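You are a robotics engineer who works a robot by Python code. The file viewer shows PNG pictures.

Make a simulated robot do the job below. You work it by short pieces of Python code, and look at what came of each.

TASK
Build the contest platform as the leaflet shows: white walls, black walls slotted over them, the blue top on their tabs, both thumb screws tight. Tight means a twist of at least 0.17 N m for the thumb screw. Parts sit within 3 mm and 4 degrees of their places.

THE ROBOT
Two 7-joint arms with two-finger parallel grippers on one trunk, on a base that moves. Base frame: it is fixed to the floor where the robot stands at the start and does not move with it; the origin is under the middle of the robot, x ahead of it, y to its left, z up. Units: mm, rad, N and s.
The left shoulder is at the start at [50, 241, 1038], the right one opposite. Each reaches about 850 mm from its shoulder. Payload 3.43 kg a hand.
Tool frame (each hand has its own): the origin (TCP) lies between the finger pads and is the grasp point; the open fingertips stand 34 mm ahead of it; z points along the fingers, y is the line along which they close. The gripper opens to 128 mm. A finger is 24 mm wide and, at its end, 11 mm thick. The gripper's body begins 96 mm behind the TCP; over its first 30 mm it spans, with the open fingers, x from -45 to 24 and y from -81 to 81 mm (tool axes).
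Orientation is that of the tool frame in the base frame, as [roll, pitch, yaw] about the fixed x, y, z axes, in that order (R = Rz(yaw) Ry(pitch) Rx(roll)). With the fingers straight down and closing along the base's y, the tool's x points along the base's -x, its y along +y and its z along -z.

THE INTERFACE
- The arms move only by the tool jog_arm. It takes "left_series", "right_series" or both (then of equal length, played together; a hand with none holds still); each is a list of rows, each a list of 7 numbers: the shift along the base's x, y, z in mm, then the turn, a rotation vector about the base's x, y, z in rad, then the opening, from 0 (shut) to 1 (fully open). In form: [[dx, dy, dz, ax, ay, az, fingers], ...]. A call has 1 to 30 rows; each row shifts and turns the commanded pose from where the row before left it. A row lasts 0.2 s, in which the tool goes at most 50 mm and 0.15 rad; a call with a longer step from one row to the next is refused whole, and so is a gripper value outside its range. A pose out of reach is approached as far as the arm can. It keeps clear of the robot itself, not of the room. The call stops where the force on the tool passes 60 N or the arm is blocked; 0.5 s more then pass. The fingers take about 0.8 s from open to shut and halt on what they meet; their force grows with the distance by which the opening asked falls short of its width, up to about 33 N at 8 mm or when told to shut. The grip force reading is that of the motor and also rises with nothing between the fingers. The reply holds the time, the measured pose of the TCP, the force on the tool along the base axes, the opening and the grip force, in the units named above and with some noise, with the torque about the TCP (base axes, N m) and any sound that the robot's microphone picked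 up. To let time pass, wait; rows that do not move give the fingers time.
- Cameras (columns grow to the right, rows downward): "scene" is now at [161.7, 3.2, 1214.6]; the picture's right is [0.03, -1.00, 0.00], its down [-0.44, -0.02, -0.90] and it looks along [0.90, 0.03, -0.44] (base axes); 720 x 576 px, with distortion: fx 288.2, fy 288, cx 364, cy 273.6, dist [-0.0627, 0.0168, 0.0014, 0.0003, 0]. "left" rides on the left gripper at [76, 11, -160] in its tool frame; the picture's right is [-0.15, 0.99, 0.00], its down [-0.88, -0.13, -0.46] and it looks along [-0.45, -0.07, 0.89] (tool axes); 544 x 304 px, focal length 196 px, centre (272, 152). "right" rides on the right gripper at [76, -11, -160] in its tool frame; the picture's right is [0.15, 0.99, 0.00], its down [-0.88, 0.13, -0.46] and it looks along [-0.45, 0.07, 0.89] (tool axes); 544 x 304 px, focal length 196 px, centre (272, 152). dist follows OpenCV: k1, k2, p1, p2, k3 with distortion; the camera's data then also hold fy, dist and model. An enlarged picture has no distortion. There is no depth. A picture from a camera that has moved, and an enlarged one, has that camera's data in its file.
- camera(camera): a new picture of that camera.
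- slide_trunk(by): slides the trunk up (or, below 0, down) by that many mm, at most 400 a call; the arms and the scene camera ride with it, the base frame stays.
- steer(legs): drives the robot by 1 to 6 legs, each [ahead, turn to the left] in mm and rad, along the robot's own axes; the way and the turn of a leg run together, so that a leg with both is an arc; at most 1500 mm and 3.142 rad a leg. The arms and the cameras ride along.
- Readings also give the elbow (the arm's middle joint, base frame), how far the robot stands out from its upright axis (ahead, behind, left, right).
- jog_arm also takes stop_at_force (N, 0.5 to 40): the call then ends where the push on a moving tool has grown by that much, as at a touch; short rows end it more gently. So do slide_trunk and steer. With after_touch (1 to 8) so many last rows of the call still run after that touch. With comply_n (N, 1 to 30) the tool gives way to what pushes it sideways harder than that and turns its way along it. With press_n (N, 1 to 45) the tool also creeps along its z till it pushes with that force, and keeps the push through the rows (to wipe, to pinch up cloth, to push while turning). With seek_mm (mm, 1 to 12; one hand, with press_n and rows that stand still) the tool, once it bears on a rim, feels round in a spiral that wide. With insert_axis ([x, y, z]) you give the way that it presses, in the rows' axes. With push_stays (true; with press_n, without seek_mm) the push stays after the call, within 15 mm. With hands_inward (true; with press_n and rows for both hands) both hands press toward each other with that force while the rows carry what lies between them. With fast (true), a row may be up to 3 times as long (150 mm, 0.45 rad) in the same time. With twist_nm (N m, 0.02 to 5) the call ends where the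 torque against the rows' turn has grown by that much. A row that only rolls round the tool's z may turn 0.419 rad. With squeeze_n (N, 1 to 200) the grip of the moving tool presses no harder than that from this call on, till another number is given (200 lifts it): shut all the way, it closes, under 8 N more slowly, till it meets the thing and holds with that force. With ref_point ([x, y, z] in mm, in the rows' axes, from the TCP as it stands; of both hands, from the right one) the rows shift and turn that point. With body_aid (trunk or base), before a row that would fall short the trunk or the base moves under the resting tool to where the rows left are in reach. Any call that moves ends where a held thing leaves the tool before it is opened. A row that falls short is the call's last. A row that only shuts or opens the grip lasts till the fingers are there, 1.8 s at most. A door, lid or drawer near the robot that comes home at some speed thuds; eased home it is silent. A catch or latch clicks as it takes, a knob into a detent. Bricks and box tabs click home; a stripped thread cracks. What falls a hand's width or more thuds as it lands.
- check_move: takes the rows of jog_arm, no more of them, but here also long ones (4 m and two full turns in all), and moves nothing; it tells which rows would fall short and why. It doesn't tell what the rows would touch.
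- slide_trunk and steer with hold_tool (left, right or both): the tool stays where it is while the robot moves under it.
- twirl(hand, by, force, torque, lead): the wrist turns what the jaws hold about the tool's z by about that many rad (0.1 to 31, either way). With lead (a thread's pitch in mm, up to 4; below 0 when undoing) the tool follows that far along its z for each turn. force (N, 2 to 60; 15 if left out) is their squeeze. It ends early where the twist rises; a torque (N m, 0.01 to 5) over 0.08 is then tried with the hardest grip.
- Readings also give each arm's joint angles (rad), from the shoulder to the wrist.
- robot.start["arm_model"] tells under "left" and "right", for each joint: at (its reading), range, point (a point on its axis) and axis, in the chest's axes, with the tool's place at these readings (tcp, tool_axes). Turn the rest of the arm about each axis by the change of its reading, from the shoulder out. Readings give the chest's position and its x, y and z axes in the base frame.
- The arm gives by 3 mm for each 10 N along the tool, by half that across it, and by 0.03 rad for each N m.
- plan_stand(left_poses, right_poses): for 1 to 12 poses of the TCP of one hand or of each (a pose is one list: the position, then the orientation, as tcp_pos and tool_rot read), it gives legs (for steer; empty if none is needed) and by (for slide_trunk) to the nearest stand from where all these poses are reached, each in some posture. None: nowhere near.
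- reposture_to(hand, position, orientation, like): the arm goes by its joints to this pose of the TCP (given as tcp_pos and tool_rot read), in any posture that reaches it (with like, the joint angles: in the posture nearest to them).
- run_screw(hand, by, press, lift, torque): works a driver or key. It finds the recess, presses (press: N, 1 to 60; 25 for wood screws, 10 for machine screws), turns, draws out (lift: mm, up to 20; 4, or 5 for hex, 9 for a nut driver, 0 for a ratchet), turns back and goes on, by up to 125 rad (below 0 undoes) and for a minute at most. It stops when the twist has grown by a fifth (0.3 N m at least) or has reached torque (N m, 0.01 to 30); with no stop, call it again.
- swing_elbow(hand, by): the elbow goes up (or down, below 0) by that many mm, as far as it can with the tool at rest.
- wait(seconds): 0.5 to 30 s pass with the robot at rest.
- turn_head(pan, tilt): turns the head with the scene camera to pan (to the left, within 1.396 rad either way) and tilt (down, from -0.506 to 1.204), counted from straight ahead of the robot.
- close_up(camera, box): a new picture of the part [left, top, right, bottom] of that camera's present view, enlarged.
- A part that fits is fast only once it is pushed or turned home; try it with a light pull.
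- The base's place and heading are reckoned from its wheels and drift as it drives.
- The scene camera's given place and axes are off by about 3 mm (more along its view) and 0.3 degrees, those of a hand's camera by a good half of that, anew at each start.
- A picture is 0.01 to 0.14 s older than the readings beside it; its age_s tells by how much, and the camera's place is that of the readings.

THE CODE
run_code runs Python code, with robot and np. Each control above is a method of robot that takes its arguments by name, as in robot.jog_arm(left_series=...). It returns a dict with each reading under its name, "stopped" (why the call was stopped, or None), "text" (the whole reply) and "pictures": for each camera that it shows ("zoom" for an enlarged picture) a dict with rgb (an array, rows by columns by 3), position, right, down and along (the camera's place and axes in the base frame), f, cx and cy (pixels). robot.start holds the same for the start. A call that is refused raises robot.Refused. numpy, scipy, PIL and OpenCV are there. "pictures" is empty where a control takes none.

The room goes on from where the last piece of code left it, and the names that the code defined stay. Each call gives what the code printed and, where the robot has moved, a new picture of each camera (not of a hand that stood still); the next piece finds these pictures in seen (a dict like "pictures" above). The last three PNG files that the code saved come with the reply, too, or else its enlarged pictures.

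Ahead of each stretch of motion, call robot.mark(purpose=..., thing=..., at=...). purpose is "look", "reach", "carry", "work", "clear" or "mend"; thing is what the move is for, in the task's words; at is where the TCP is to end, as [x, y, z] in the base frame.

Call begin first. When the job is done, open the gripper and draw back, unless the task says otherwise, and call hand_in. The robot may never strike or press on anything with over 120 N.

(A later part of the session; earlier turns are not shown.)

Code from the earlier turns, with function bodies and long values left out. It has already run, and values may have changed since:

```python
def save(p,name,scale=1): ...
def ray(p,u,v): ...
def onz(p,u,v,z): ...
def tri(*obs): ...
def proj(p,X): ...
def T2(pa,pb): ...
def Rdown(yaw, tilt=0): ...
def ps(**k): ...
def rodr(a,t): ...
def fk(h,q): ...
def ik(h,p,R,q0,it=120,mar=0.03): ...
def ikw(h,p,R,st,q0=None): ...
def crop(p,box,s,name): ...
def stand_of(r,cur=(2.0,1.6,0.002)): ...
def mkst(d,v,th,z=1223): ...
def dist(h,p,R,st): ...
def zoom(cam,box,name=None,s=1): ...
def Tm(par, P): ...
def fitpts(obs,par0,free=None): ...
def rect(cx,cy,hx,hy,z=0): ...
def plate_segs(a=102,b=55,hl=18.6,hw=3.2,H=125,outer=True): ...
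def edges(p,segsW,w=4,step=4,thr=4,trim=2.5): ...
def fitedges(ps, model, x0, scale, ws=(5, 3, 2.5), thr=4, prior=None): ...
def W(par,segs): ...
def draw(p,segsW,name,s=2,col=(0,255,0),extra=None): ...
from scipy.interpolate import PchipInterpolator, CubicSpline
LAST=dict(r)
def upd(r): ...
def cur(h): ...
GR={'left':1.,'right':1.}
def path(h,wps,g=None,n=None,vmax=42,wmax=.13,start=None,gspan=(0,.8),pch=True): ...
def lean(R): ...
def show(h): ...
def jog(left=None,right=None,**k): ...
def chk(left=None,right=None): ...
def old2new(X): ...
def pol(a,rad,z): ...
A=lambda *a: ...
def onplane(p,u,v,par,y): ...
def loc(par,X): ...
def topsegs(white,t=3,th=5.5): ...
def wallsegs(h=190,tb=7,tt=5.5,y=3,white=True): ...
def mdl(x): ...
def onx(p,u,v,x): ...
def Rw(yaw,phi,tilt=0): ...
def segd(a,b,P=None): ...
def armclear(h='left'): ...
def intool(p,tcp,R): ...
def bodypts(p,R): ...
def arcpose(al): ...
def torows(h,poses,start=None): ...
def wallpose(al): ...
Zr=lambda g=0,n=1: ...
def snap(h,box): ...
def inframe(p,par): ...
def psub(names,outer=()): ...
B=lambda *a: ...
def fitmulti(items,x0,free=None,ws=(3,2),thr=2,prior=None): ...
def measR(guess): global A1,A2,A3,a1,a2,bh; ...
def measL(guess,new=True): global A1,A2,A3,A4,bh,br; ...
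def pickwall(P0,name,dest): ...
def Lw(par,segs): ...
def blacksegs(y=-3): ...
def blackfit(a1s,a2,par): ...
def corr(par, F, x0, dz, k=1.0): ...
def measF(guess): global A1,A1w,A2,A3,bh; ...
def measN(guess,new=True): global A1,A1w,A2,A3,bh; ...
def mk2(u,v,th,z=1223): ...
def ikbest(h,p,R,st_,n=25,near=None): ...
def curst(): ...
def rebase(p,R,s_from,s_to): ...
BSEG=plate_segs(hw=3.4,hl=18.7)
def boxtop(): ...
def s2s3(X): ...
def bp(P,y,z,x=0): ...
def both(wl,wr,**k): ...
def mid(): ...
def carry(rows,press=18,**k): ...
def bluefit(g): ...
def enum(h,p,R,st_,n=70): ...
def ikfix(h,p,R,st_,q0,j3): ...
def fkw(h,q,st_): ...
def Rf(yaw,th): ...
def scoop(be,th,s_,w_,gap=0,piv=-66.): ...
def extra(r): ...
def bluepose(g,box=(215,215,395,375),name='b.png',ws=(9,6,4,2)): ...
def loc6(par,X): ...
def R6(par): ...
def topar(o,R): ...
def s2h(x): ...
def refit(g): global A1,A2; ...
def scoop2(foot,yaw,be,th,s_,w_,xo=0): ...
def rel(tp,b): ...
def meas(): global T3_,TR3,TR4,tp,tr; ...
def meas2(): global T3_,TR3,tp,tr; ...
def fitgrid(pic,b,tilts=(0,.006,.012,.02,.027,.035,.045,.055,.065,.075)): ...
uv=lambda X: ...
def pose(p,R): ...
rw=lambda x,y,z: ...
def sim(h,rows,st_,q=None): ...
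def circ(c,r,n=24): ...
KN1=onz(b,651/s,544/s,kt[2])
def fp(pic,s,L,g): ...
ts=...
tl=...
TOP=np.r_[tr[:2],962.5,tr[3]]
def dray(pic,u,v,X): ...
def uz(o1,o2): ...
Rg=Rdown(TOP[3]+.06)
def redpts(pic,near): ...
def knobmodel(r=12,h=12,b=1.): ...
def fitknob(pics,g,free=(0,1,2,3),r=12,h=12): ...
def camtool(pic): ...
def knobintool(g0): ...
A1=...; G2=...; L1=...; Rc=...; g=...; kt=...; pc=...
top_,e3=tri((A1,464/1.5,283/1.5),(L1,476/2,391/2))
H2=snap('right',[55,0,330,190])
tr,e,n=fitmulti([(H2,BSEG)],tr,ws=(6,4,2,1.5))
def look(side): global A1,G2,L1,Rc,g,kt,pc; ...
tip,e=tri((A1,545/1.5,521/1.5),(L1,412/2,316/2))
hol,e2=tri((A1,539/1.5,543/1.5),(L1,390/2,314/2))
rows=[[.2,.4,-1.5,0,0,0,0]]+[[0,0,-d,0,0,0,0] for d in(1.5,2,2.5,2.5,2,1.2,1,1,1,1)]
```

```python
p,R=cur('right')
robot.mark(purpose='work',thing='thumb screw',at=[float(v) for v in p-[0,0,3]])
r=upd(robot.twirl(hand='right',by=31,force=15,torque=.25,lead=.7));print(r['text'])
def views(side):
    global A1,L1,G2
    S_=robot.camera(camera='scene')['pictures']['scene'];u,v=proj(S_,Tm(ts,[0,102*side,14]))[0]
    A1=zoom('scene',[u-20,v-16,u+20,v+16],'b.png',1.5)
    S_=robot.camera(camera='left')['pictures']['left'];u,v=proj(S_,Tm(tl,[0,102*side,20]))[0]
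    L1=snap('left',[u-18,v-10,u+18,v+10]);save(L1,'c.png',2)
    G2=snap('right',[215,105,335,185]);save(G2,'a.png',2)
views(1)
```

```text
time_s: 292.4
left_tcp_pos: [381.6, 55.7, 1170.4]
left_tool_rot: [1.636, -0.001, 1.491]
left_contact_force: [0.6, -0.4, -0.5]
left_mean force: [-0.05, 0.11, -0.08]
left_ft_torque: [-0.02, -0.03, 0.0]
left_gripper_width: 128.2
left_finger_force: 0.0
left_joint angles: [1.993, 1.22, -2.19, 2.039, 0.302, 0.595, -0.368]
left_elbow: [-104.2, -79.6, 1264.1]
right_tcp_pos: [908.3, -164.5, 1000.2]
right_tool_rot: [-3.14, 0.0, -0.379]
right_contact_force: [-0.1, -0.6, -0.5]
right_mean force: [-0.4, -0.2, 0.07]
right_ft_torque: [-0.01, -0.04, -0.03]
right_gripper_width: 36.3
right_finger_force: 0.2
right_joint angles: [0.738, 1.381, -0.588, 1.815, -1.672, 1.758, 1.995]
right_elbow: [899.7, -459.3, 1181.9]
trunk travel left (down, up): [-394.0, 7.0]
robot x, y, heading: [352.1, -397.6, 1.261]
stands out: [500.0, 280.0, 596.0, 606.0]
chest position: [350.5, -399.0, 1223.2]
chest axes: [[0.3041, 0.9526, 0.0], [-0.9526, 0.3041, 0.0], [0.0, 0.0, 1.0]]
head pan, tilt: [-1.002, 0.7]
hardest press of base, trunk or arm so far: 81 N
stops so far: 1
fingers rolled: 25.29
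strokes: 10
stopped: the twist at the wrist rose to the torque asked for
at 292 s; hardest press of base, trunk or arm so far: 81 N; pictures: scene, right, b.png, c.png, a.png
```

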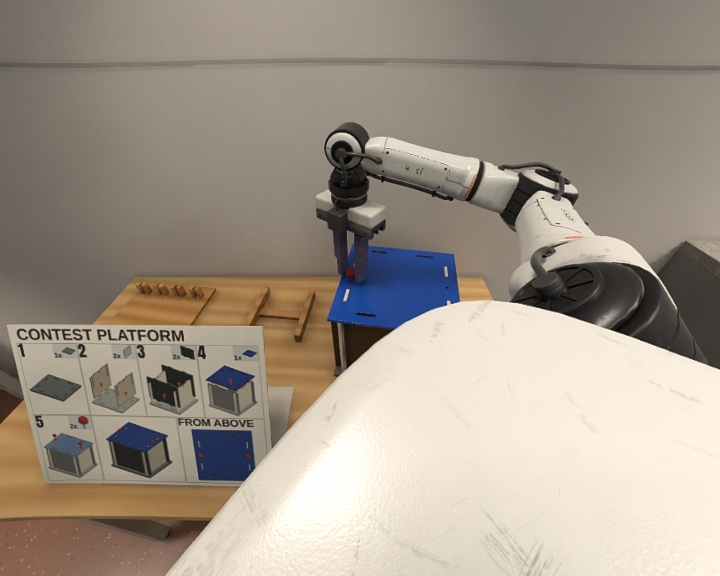

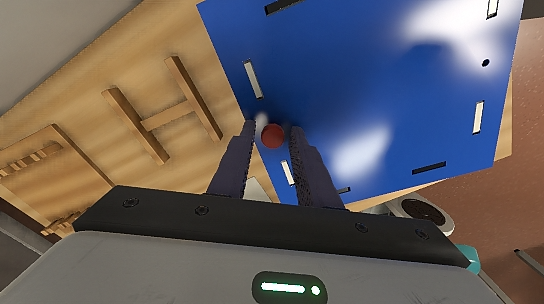

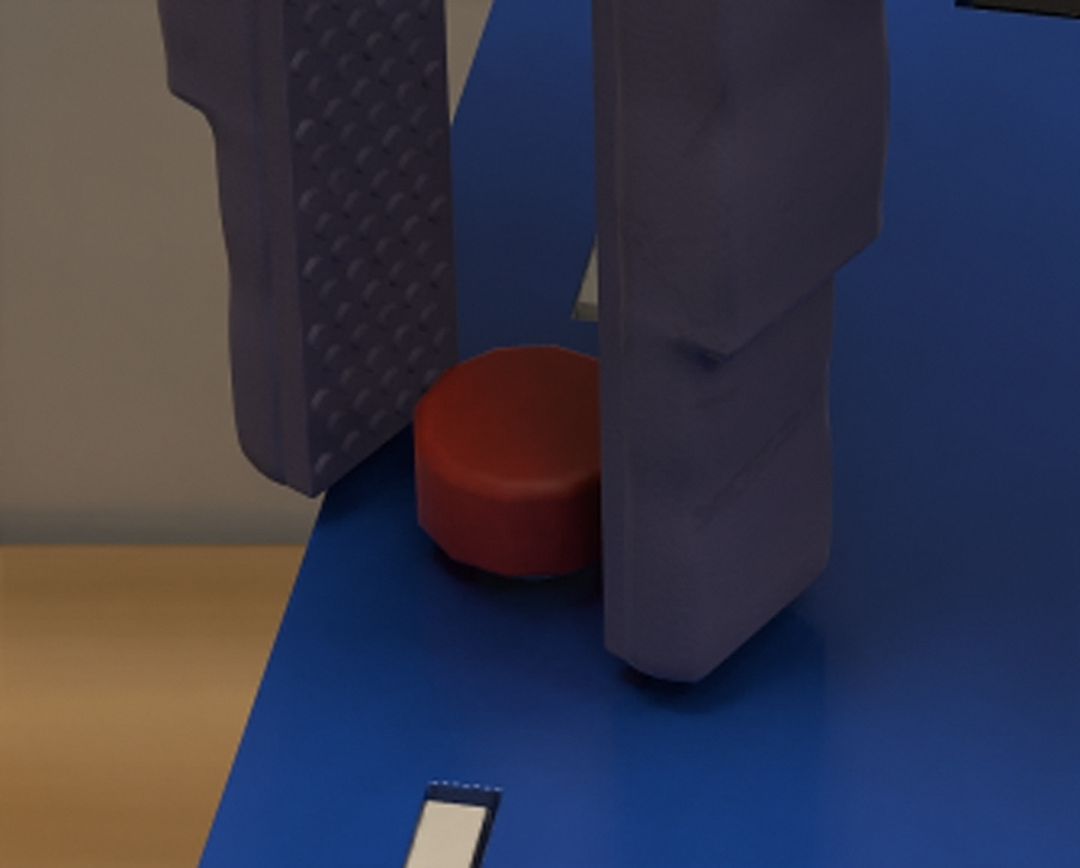

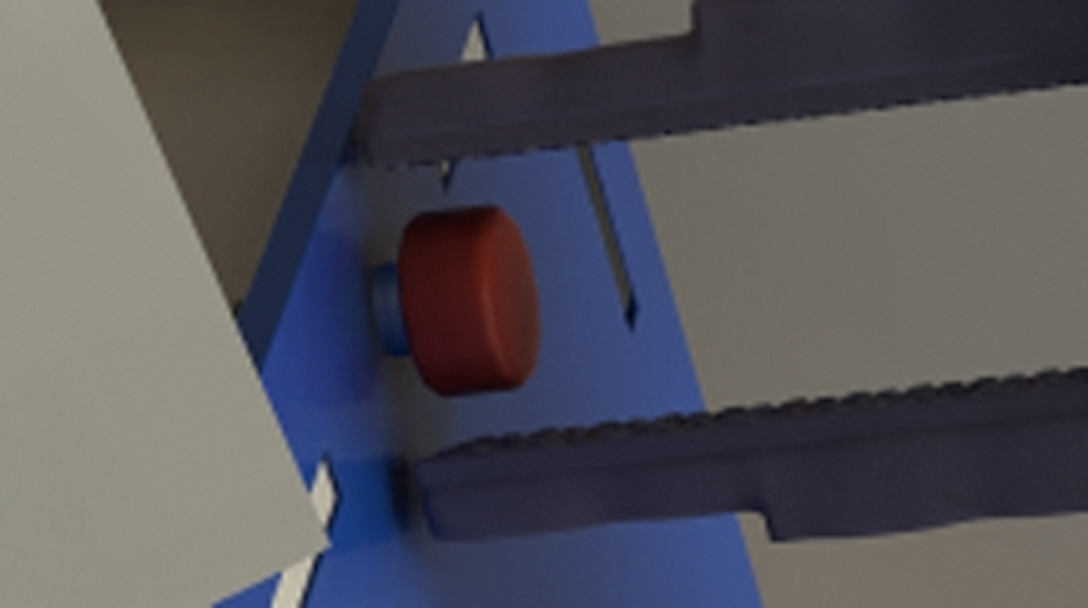

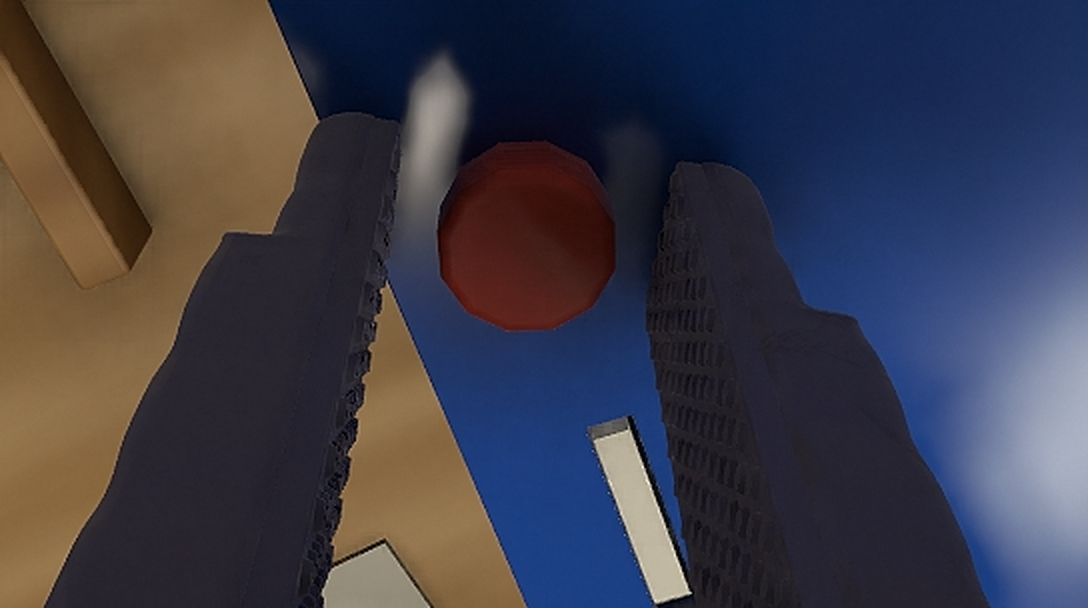

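```python
p,R=cur('right')
y0=R.as_euler('xyz')[2]-np.pi;y1=TOP[3]+.06;print(y0,y1)
n=28;w=np.ones(n);w[:2]=(.4,.8);w[-2:]=(.8,.4);f=np.cumsum(w)/w.sum()
l0=loc(TOP,p);print(l0)
Fp=PchipInterpolator([0,5,9,20,28],[l0,l0+[0,0,28],l0+[22,-20,42],[140,-35,78],[197,-58,52]])
poses=[(Tm(TOP,Fp(i+1)),Rdown(y0+(y1-y0)*f[i]),(37+9*min(1,(i+1)/3))/128) for i in range(n)]
GR['right']=36/128
rows=torows('right',poses);print(np.abs(np.array(rows)[:,3:6]).max())
GR['right']=46/128
rows2=path('right',[(Tm(TOP,[200,-58.7,-20]),Rg),(Tm(TOP,[204,-59.3,-90]),Rg)],start=poses[-1][:2],vmax=34)
t=chk(None,rows+[list(np.r_[np.sum(np.array(rows2)[:,:6],0),46/128])])
if 'every row' in t:
    robot.mark(purpose='reach',thing='thumb screw',at=[float(v) for v in Tm(TOP,KN1)+[0,0,21]])
    r=jog(None,rows);print(LAST['right_joint angles'],loc(TOP,cur('right')[0]))
    if not r['stopped'] and LAST['right_elbow'][2]>1130 and 'every row' in chk(None,rows2):
        jog(None,rows2);print(LAST['right_joint angles'],loc(TOP,cur('right')[0]))
        g,kt,G2=knobintool(np.r_[Tm(TOP,KN1)+[0,0,3],.27,0,0])
```

```text
-3.520592653589793 0.16693710977597456
[ -1.197 101.888  37.7  ]
0.13967915770324896
every row is in reach
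right [1122.  -301.1 1014.9] yaw 0.1686 tilt [ 0.002 -0.001] F [-0.3, 0.5, 0.4] T [0.02, -0.02, -0.01] w 46.5 gf 0.1 elb [897.4, -498.3, 1224.2]
[0.682, 1.569, -0.579, 1.094, -1.618, 1.658, -2.524] [196.703 -56.74   52.4  ]
every row is in reach
right [1129.9 -301.9  872.1] yaw 0.1666 tilt [ 0.001 -0.001] F [0.1, -0.8, -0.3] T [0.02, 0.09, 0.01] w 46.5 gf 0.0 elb [896.7, -483.2, 1184.0]
[0.499, 1.442, -0.731, 0.963, -1.536, 1.316, -2.581] [204.472 -58.379 -90.4  ]
knob [1131.147 -301.668  803.384    0.285    0.       0.   ] 0.47 in tool [-2.526 -1.003 72.78 ] tcp by cam [1128.321 -301.064  876.157]
at 300 s; hardest press of base, trunk or arm so far: 81 N; pictures: scene, right, a.png
```

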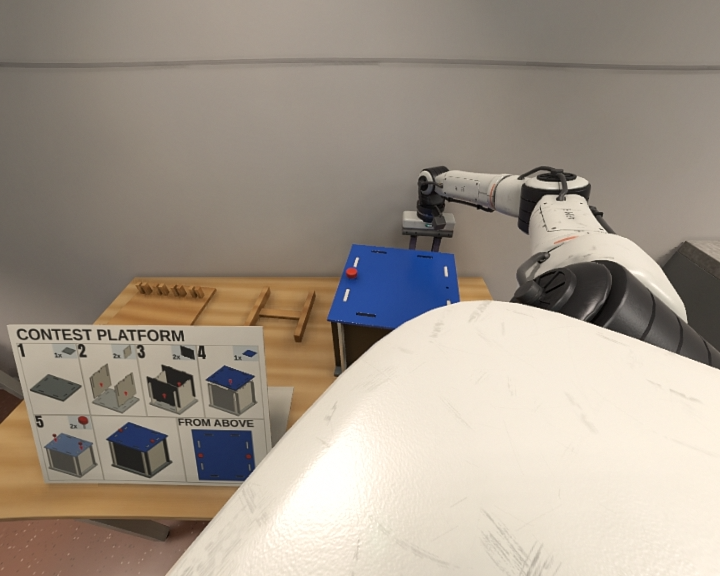

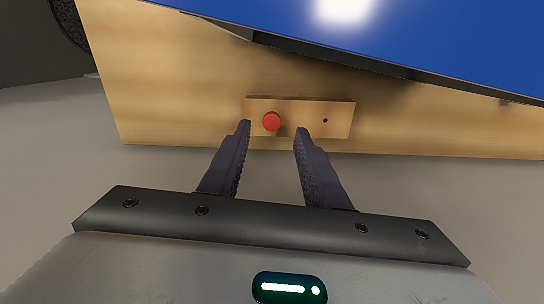

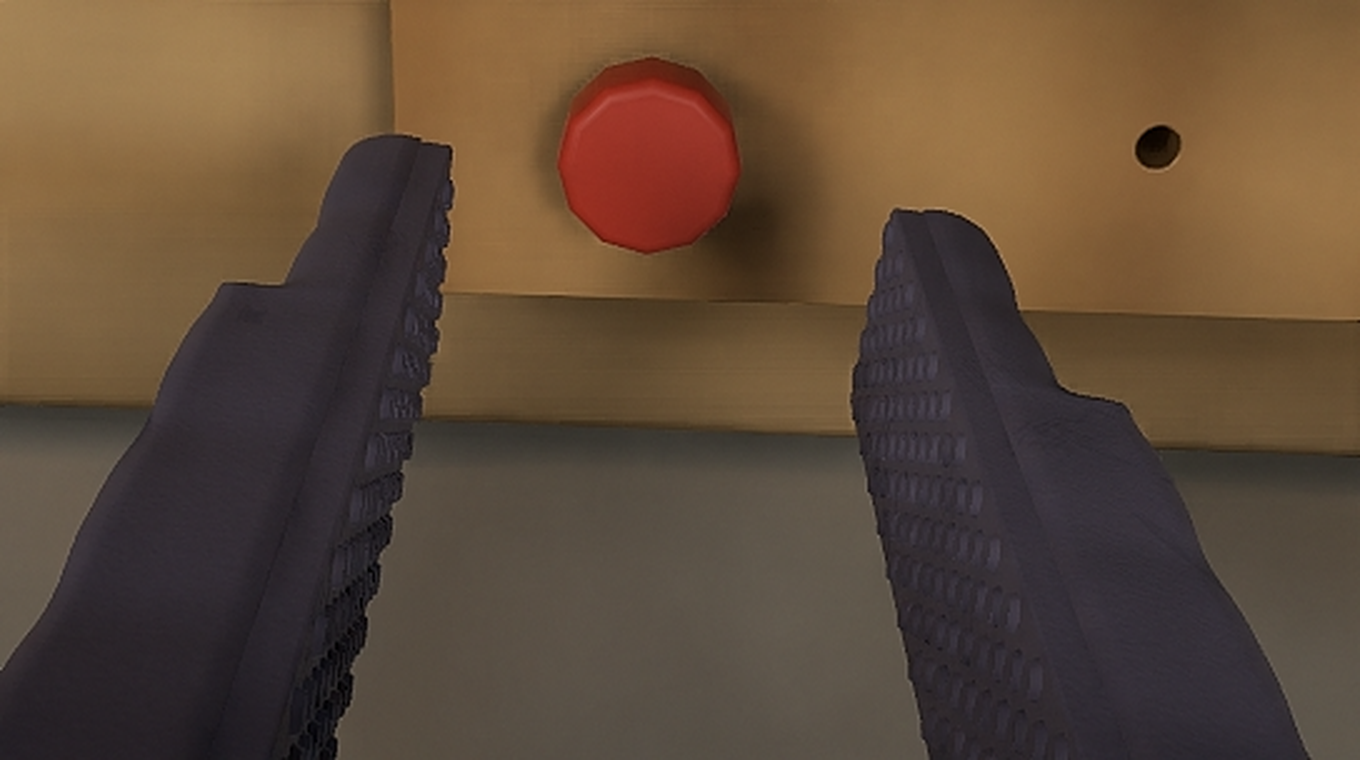

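```python
p,R=cur('right');d=R.apply((kt-[0,0,21.8])*[.9,1,1]);print(d)
rows=path('right',[(p+d*[.9,.9,.5],None),(p+d,None)],vmax=12)+Zr(GR['right'],1)
if 'every row' in chk(None,rows):
    r=jog(None,rows)
    g,kt,G2=knobintool(g);save(G2,'b.png',2)
    if not r['stopped'] and np.abs(kt[:2]).max()<1.1 and 19.5<kt[2]<24:
        jog(None,[[0,0,0,0,0,0,x/128] for x in(34,27,22,0)]+Zr(0,1),squeeze_n=200)
        if 18<LAST['right_gripper_width']<26:
            robot.mark(purpose='carry',thing='thumb screw',at=[float(v) for v in Tm(TOP,[0,-102,41])])
            jog(None,[[0,0,d,0,0,0,0] for d in(2,4,5,5,5,5)],stop_at_force=10)
            g,kt,G2=knobintool(g+[0,0,26,0,0,0])
A_=zoom('scene',[320,225,470,345]);print(ts);ts,e,n=fitmulti([(A_,BSEG)],ts,ws=(5,3,2,1.5));print(ts,e,n)
```

```text
[  2.455  -0.584 -50.978]
every row is in reach
right [1132.3 -301.3  821.8] yaw 0.1666 tilt [ 0.002 -0.001] F [-0.7, -0.2, 0.8] T [0.01, 0.0, -0.01] w 46.5 gf 0.1 elb [893.5, -464.5, 1155.4]
knob [1131.169 -301.422  802.452    0.285    0.       0.   ] 0.77 in tool [-0.682 -0.173 22.273] tcp by cam [1130.405 -301.384  824.724]
right [1132.2 -301.4  821.7] yaw 0.1666 tilt [ 0.001 -0.001] F [-0.2, -0.5, -0.8] T [-0.03, 0.02, 0.01] w 22.4 gf 32.2 elb [893.5, -464.5, 1155.4]
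  | left_mean force: [0.0, 0.0, 0.15]
  | right_mean force: [0.26, 0.06, 0.14]
right [1132.1 -302.9  848.4] yaw 0.1666 tilt [ 0.002 -0.001] F [1.0, 0.2, 0.1] T [-0.04, -0.03, -0.01] w 22.4 gf 31.9 elb [895.9, -473.3, 1169.7]
knob [1131.416 -301.7    828.405    0.295    0.       0.   ] 0.99 in tool [-1.01  -0.156 22.572] tcp by cam [1130.351 -301.747  850.975]
[ 915.264 -264.083  967.468    0.101    0.004   -0.002]
[ 915.035 -263.903  967.447    0.098    0.004   -0.003] 0.052 548
at 306 s; hardest press of base, trunk or arm so far: 81 N; pictures: scene, right, b.png, a.png
```

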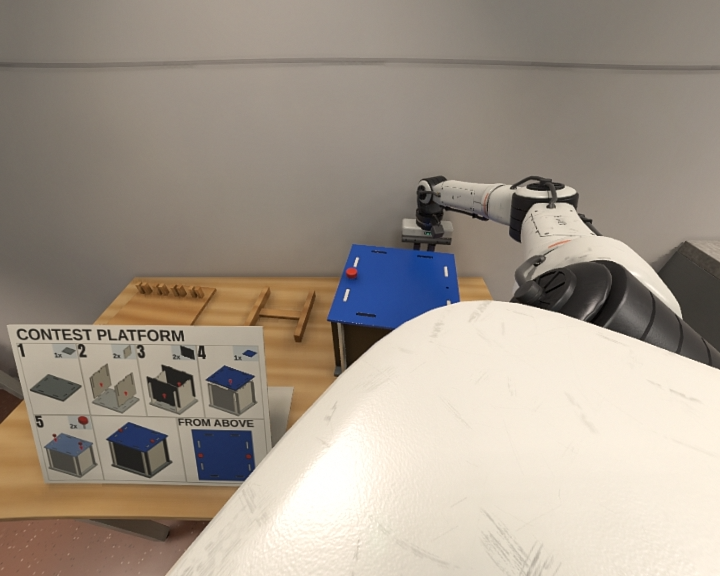

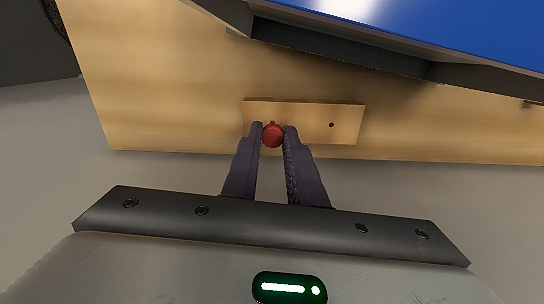

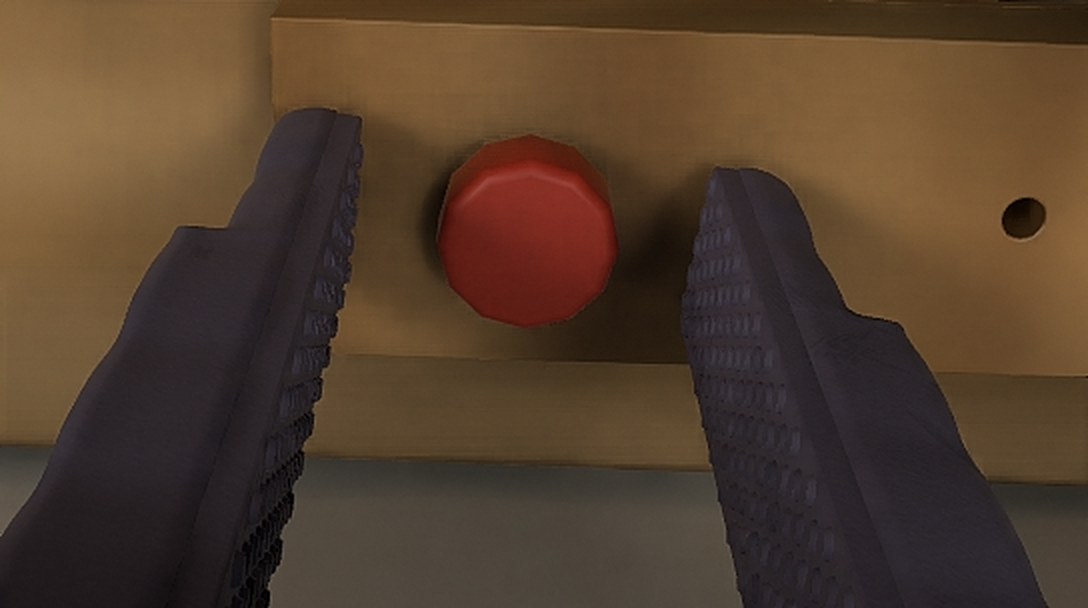

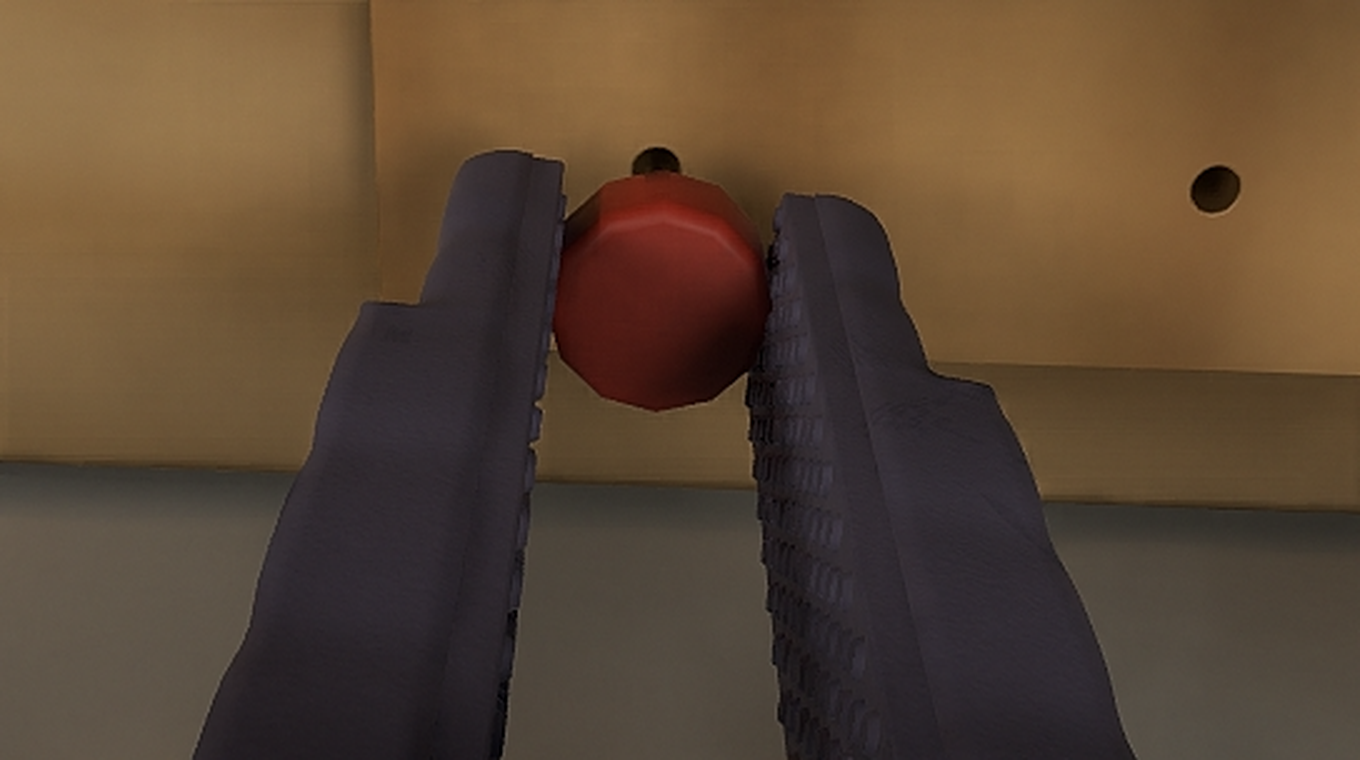

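```python
wps=[(Tm(TOP,[198,-60,10]),Rg),(Tm(TOP,[175,-65,78]),Rg),(Tm(TOP,[100,-81,93]),Rg),(Tm(TOP,[14,-99,82]),Rg),(Tm(TOP,[-1,-102,61]),Rg)]
rows=path('right',wps,vmax=33)+Zr(0,2)
if 'every row' in chk(None,rows):
    r=jog(None,rows);print(LAST['right_joint angles'],loc(TOP,cur('right')[0]),[l for l in r['text'].split('\n') if 'allow' in l])
    look(-1)
    H2=snap('right',[220,0,544,190]);tr,e,n=fitmulti([(H2,BSEG)],tr,ws=(6,4,2,1.5));print(tr,e,n);draw(H2,W(tr,BSEG),'a.png',2.5)
    print('knob - hole by right cam',g[:3]-Tm(tr,[0,-102,0]))
```

```text
every row is in reach
right [ 929.4 -367.6 1022. ] yaw 0.1666 tilt [-0.     0.004] F [0.6, 0.2, -0.2] T [-0.03, 0.01, 0.01] w 22.4 gf 32.4 elb [800.0, -622.3, 1343.9]
  | left_mean force: [-0.16, 0.2, 0.46]
  | right_mean force: [-0.19, 0.0, -0.32]
[0.864, 2.231, -1.114, 2.086, -1.264, 1.264, -2.142] [  -1.895 -102.304   59.5  ] ["right joints allow a turn about the tool's z of: [5.585, -0.873]"]
knob [ 929.946 -367.092 1001.73     0.295    0.       0.   ] 0.7 in tool [-1.435  0.014 23.642] tcp by cam [ 928.588 -367.281 1025.376]
knob-hole [-1.36  -0.073 35.952] tcp-hole [-2.719 -0.262 59.598] tool z [-0.002 -0.003 -1.   ]
[ 919.639 -265.711  964.821    0.101    0.001   -0.002] 0.077 296
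knob - hole by right cam [ 0.003  0.097 36.993]
at 309 s; hardest press of base, trunk or arm so far: 81 N; pictures: scene, right, b.png, c.png, a.png
```

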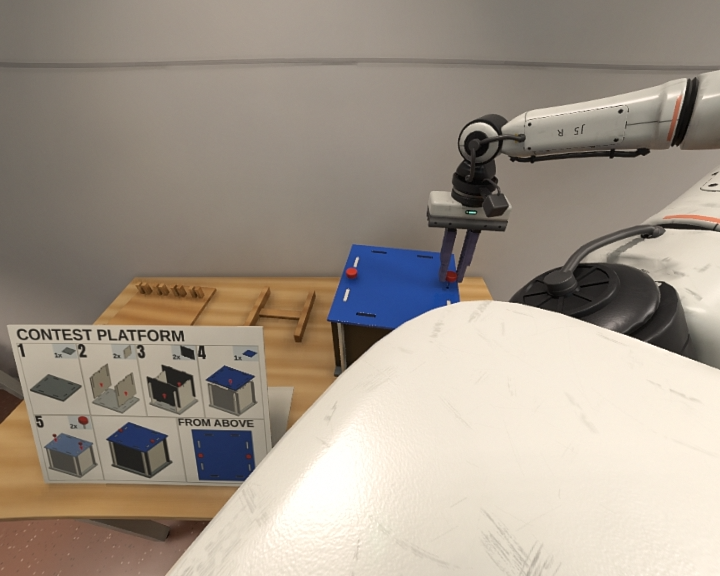

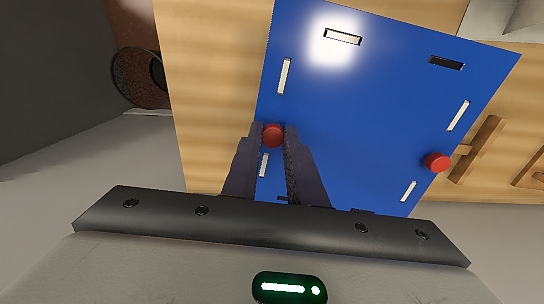

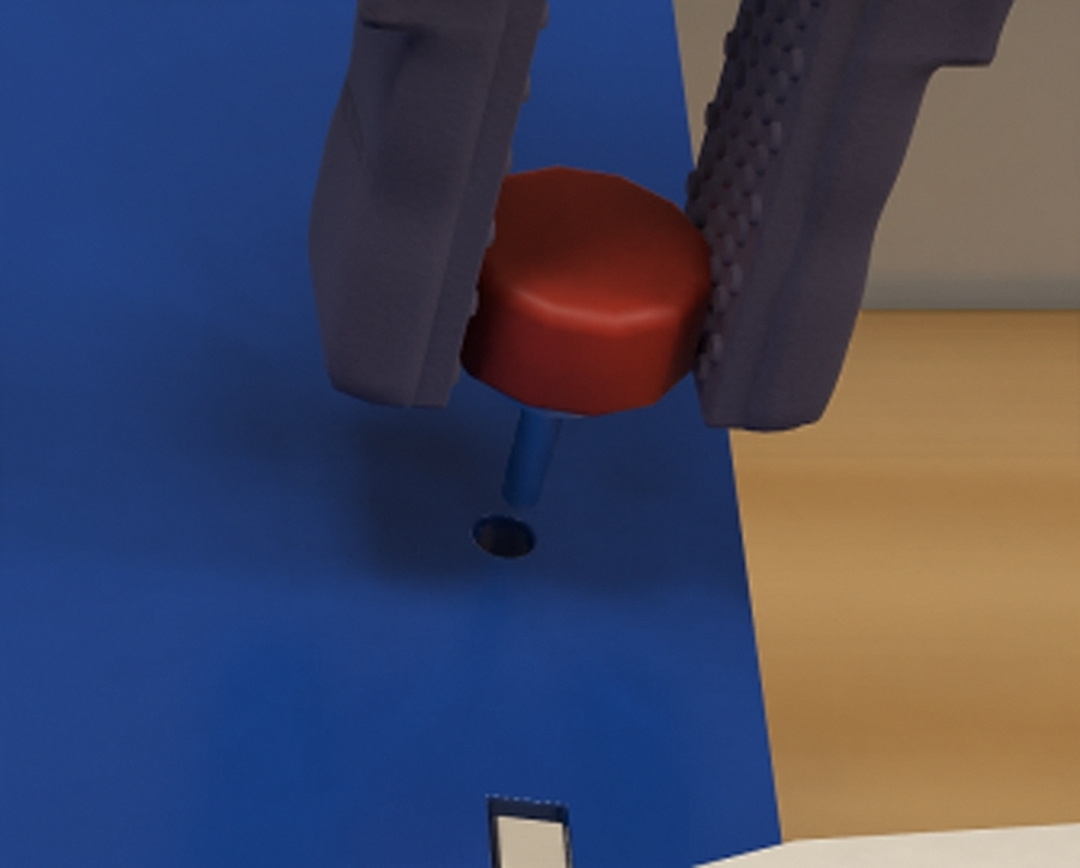

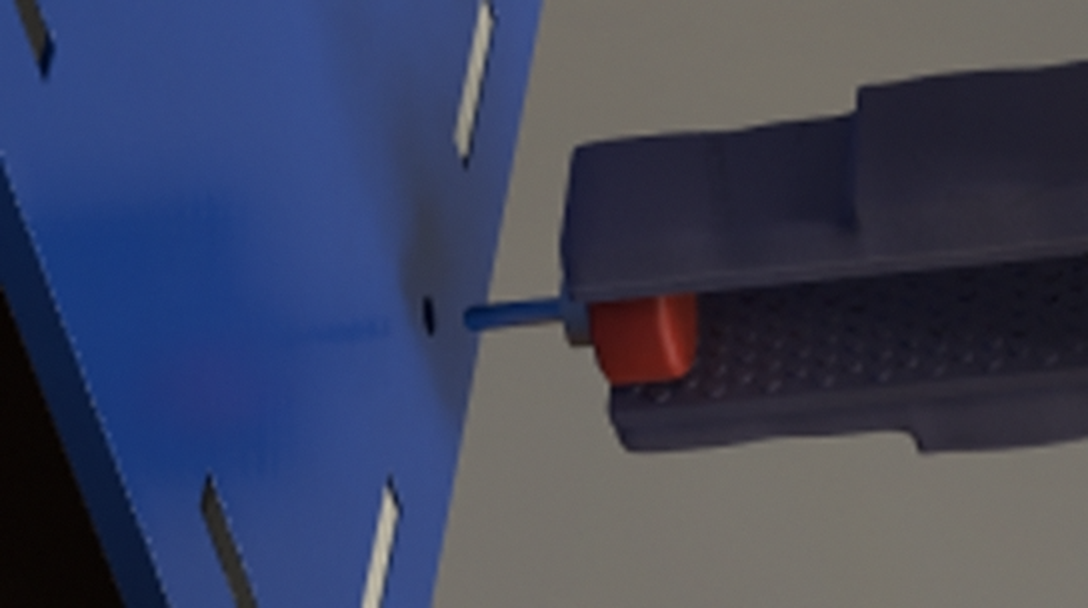

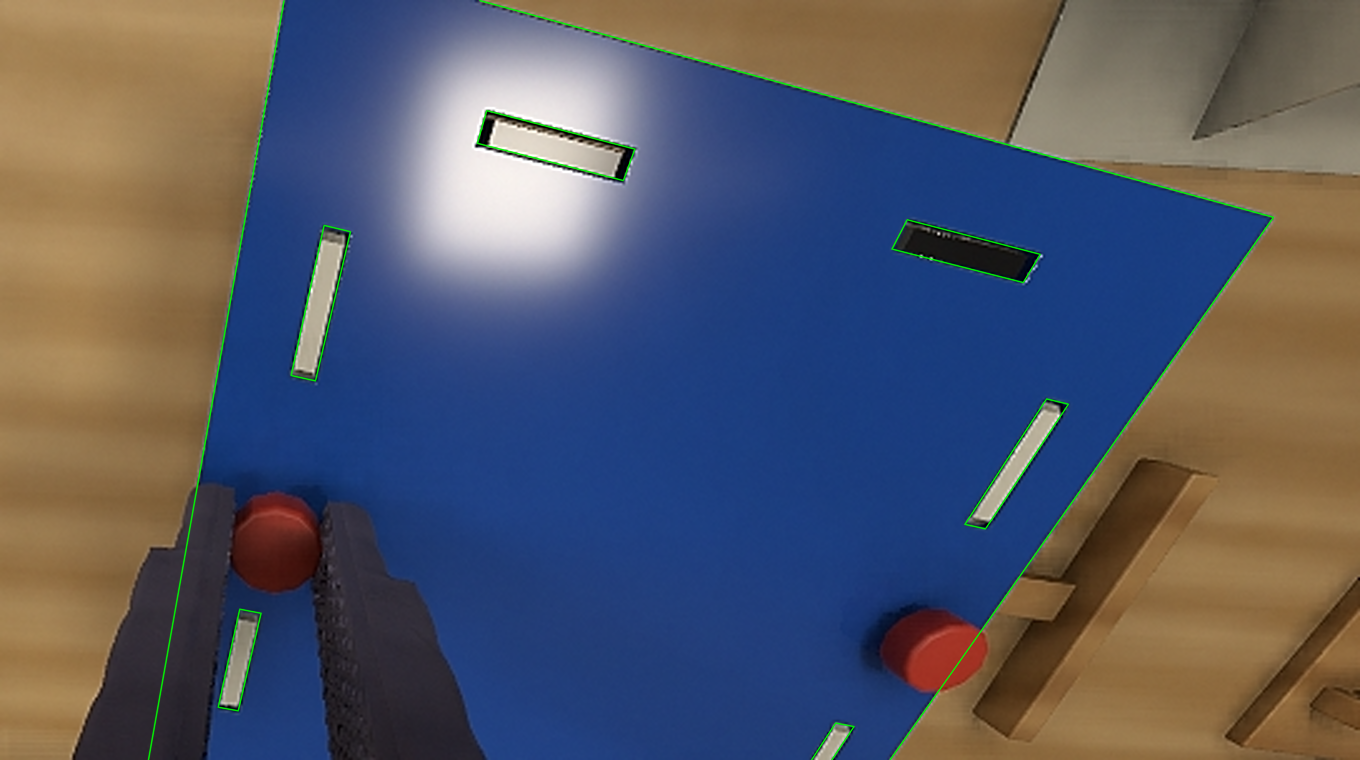

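```python
tip,e=tri((A1,521/1.5,494/1.5),(L1,467/2,319/2));hol,e2=tri((A1,504/1.5,536/1.5),(L1,429/2,316/2));d=tip-hol;print(d)
if np.abs(d[:2]).max()<1.4:
    c=-d[:2]*.7
    rows=[[c[0]*.7,c[1]*.7,-1.5,0,0,0,0],[c[0]*.3,c[1]*.3,-2.5,0,0,0,0]]+[[0,0,-z,0,0,0,0] for z in(2,2,2.5,2.5,2,1.2,1,1,1,1)]
    r=jog(None,rows,stop_at_force=3)
    views(-1)
```

```text
[-0.469 -0.646  5.914]
right [ 931.8 -366.3 1003.7] yaw 0.1666 tilt [-0.     0.004] F [0.4, 0.6, -0.6] T [-0.01, -0.03, -0.02] w 22.4 gf 32.2 elb [806.0, -620.4, 1343.4]
STOPPED stopped in row 12 (right hand): the force on the tool changed by as much as was asked; the commanded pose now lies on the row's line, as far along as the tool got
  | stopped in row 12 (right hand): the force on the tool changed by as much as was asked; the commanded pose now lies on the row's line, as far along as the tool got
at 312 s; hardest press of base, trunk or arm so far: 81 N; pictures: scene, right, b.png, c.png, a.png
```

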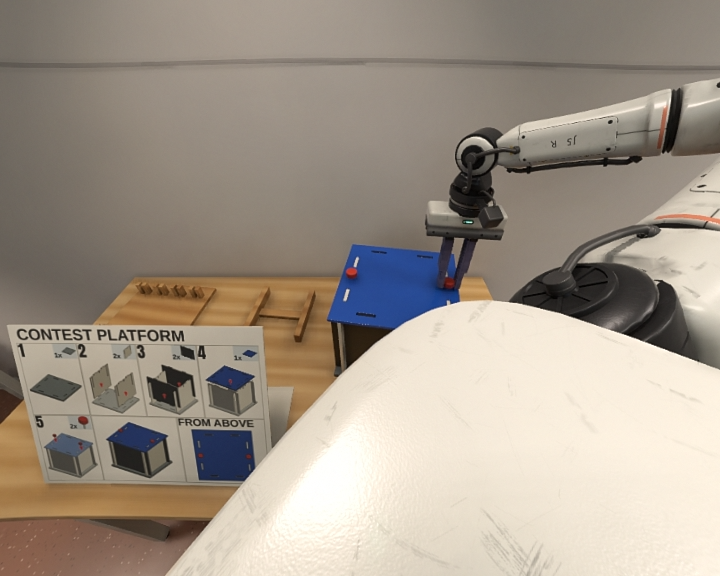

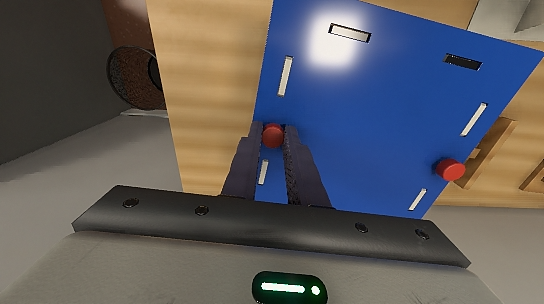

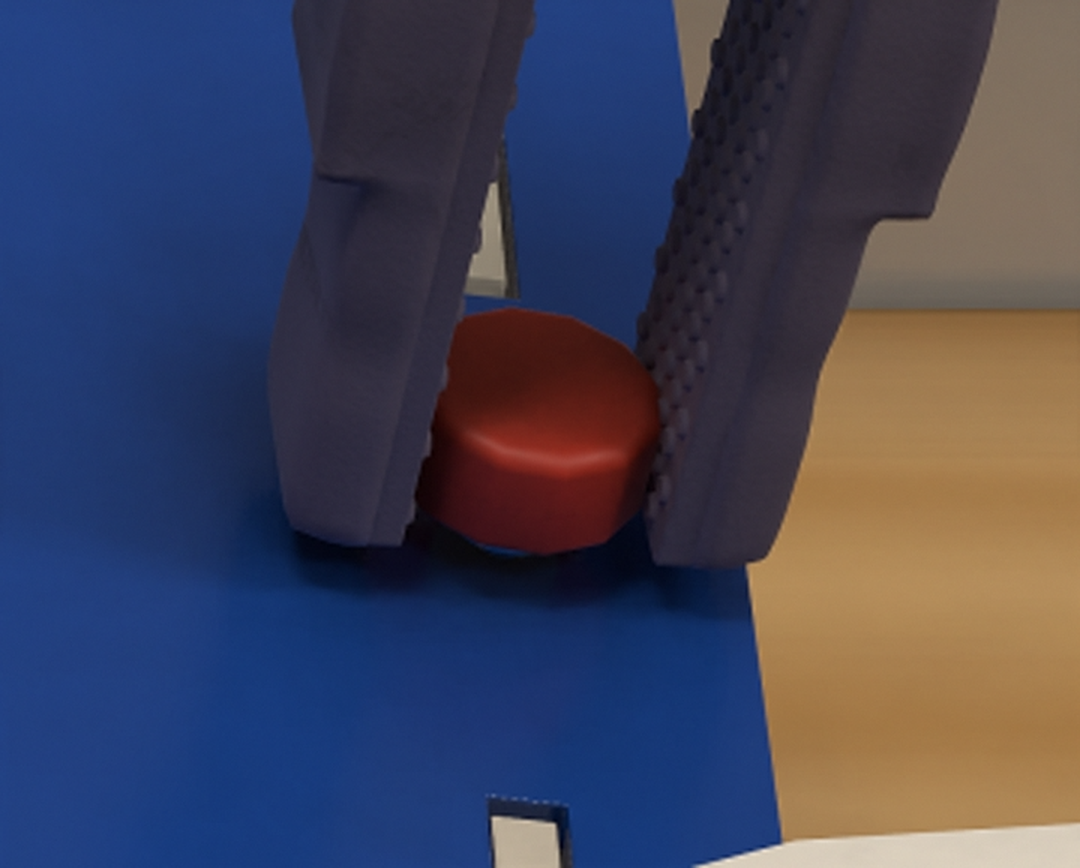

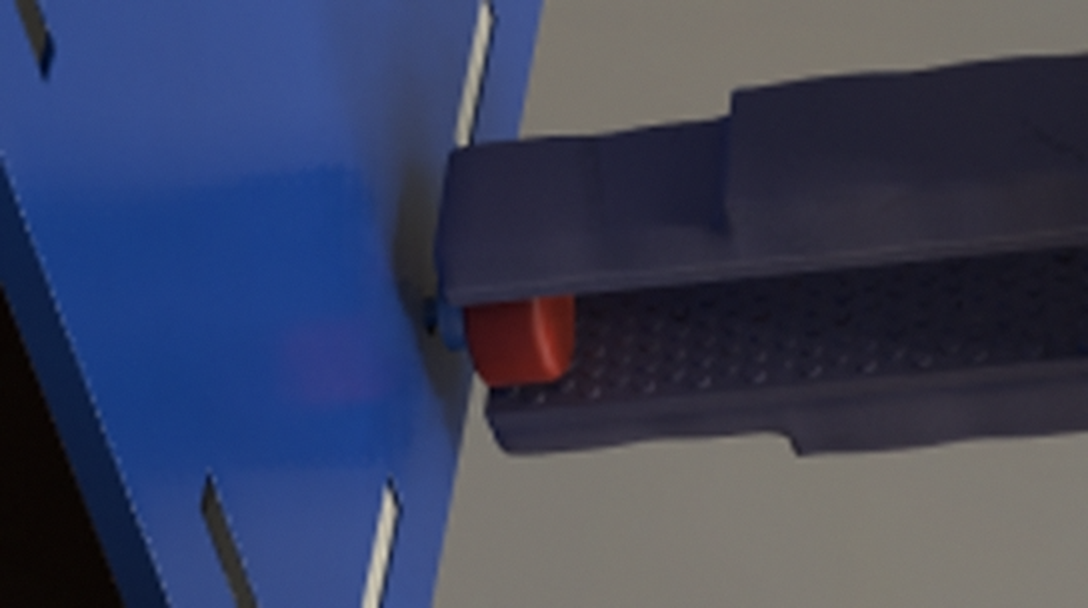

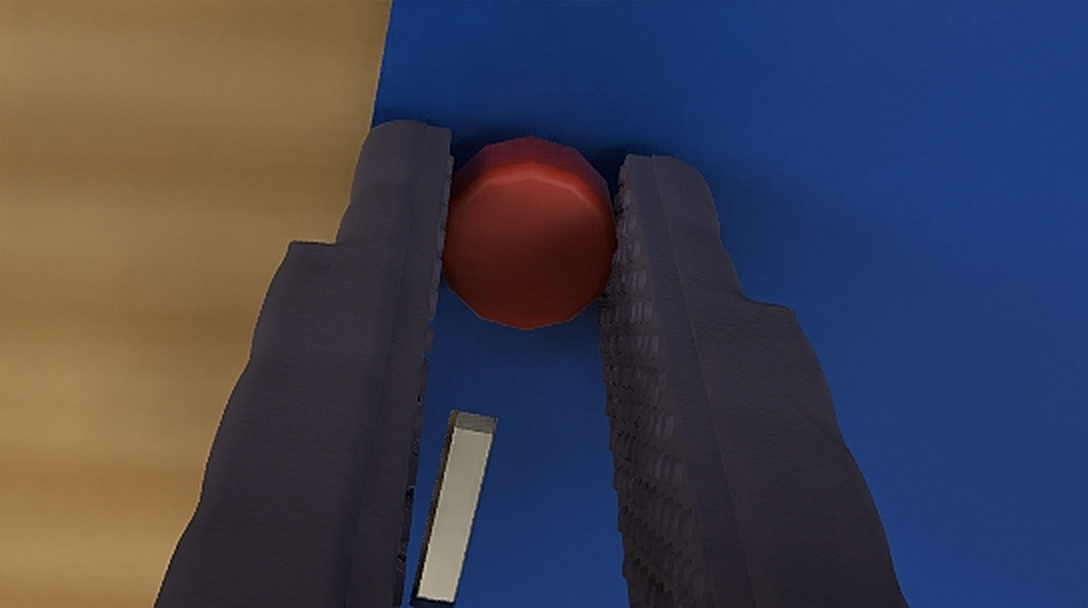

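```python
p,R=cur('right')
robot.mark(purpose='work',thing='thumb screw',at=[float(v) for v in p-[0,0,3]])
r=upd(robot.twirl(hand='right',by=31,force=15,torque=.25,lead=.7));print('\n'.join(l for l in r['text'].split('\n') if not l.startswith('left')))
views(-1)
```

```text
time_s: 352.0
right_tcp_pos: [931.6, -366.1, 1000.2]
right_tool_rot: [3.131, -0.001, -2.414]
right_contact_force: [-0.2, 1.2, -0.6]
right_ft_torque: [0.01, -0.01, -0.02]
right_gripper_width: 22.7
right_finger_force: 12.4
right_joint angles: [-0.016, 2.562, -1.005, 2.082, -0.492, 0.609, 3.005]
right_elbow: [776.0, -466.1, 1472.0]
trunk travel left (down, up): [-395.0, 6.0]
robot x, y, heading: [352.1, -397.6, 1.261]
stands out: [500.0, 280.0, 596.0, 613.0]
chest position: [348.7, -397.1, 1223.2]
chest axes: [[0.3041, 0.9526, 0.0], [-0.9526, 0.3041, 0.0], [0.0, 0.0, 1.0]]
head pan, tilt: [-1.002, 0.7]
hardest press of base, trunk or arm so far: 81 N
stops so far: 1
fingers rolled: 9.023
strokes: 10
stopped: the arm has no room for the strokes
at 352 s; hardest press of base, trunk or arm so far: 81 N; pictures: scene, right, b.png, c.png, a.png
```

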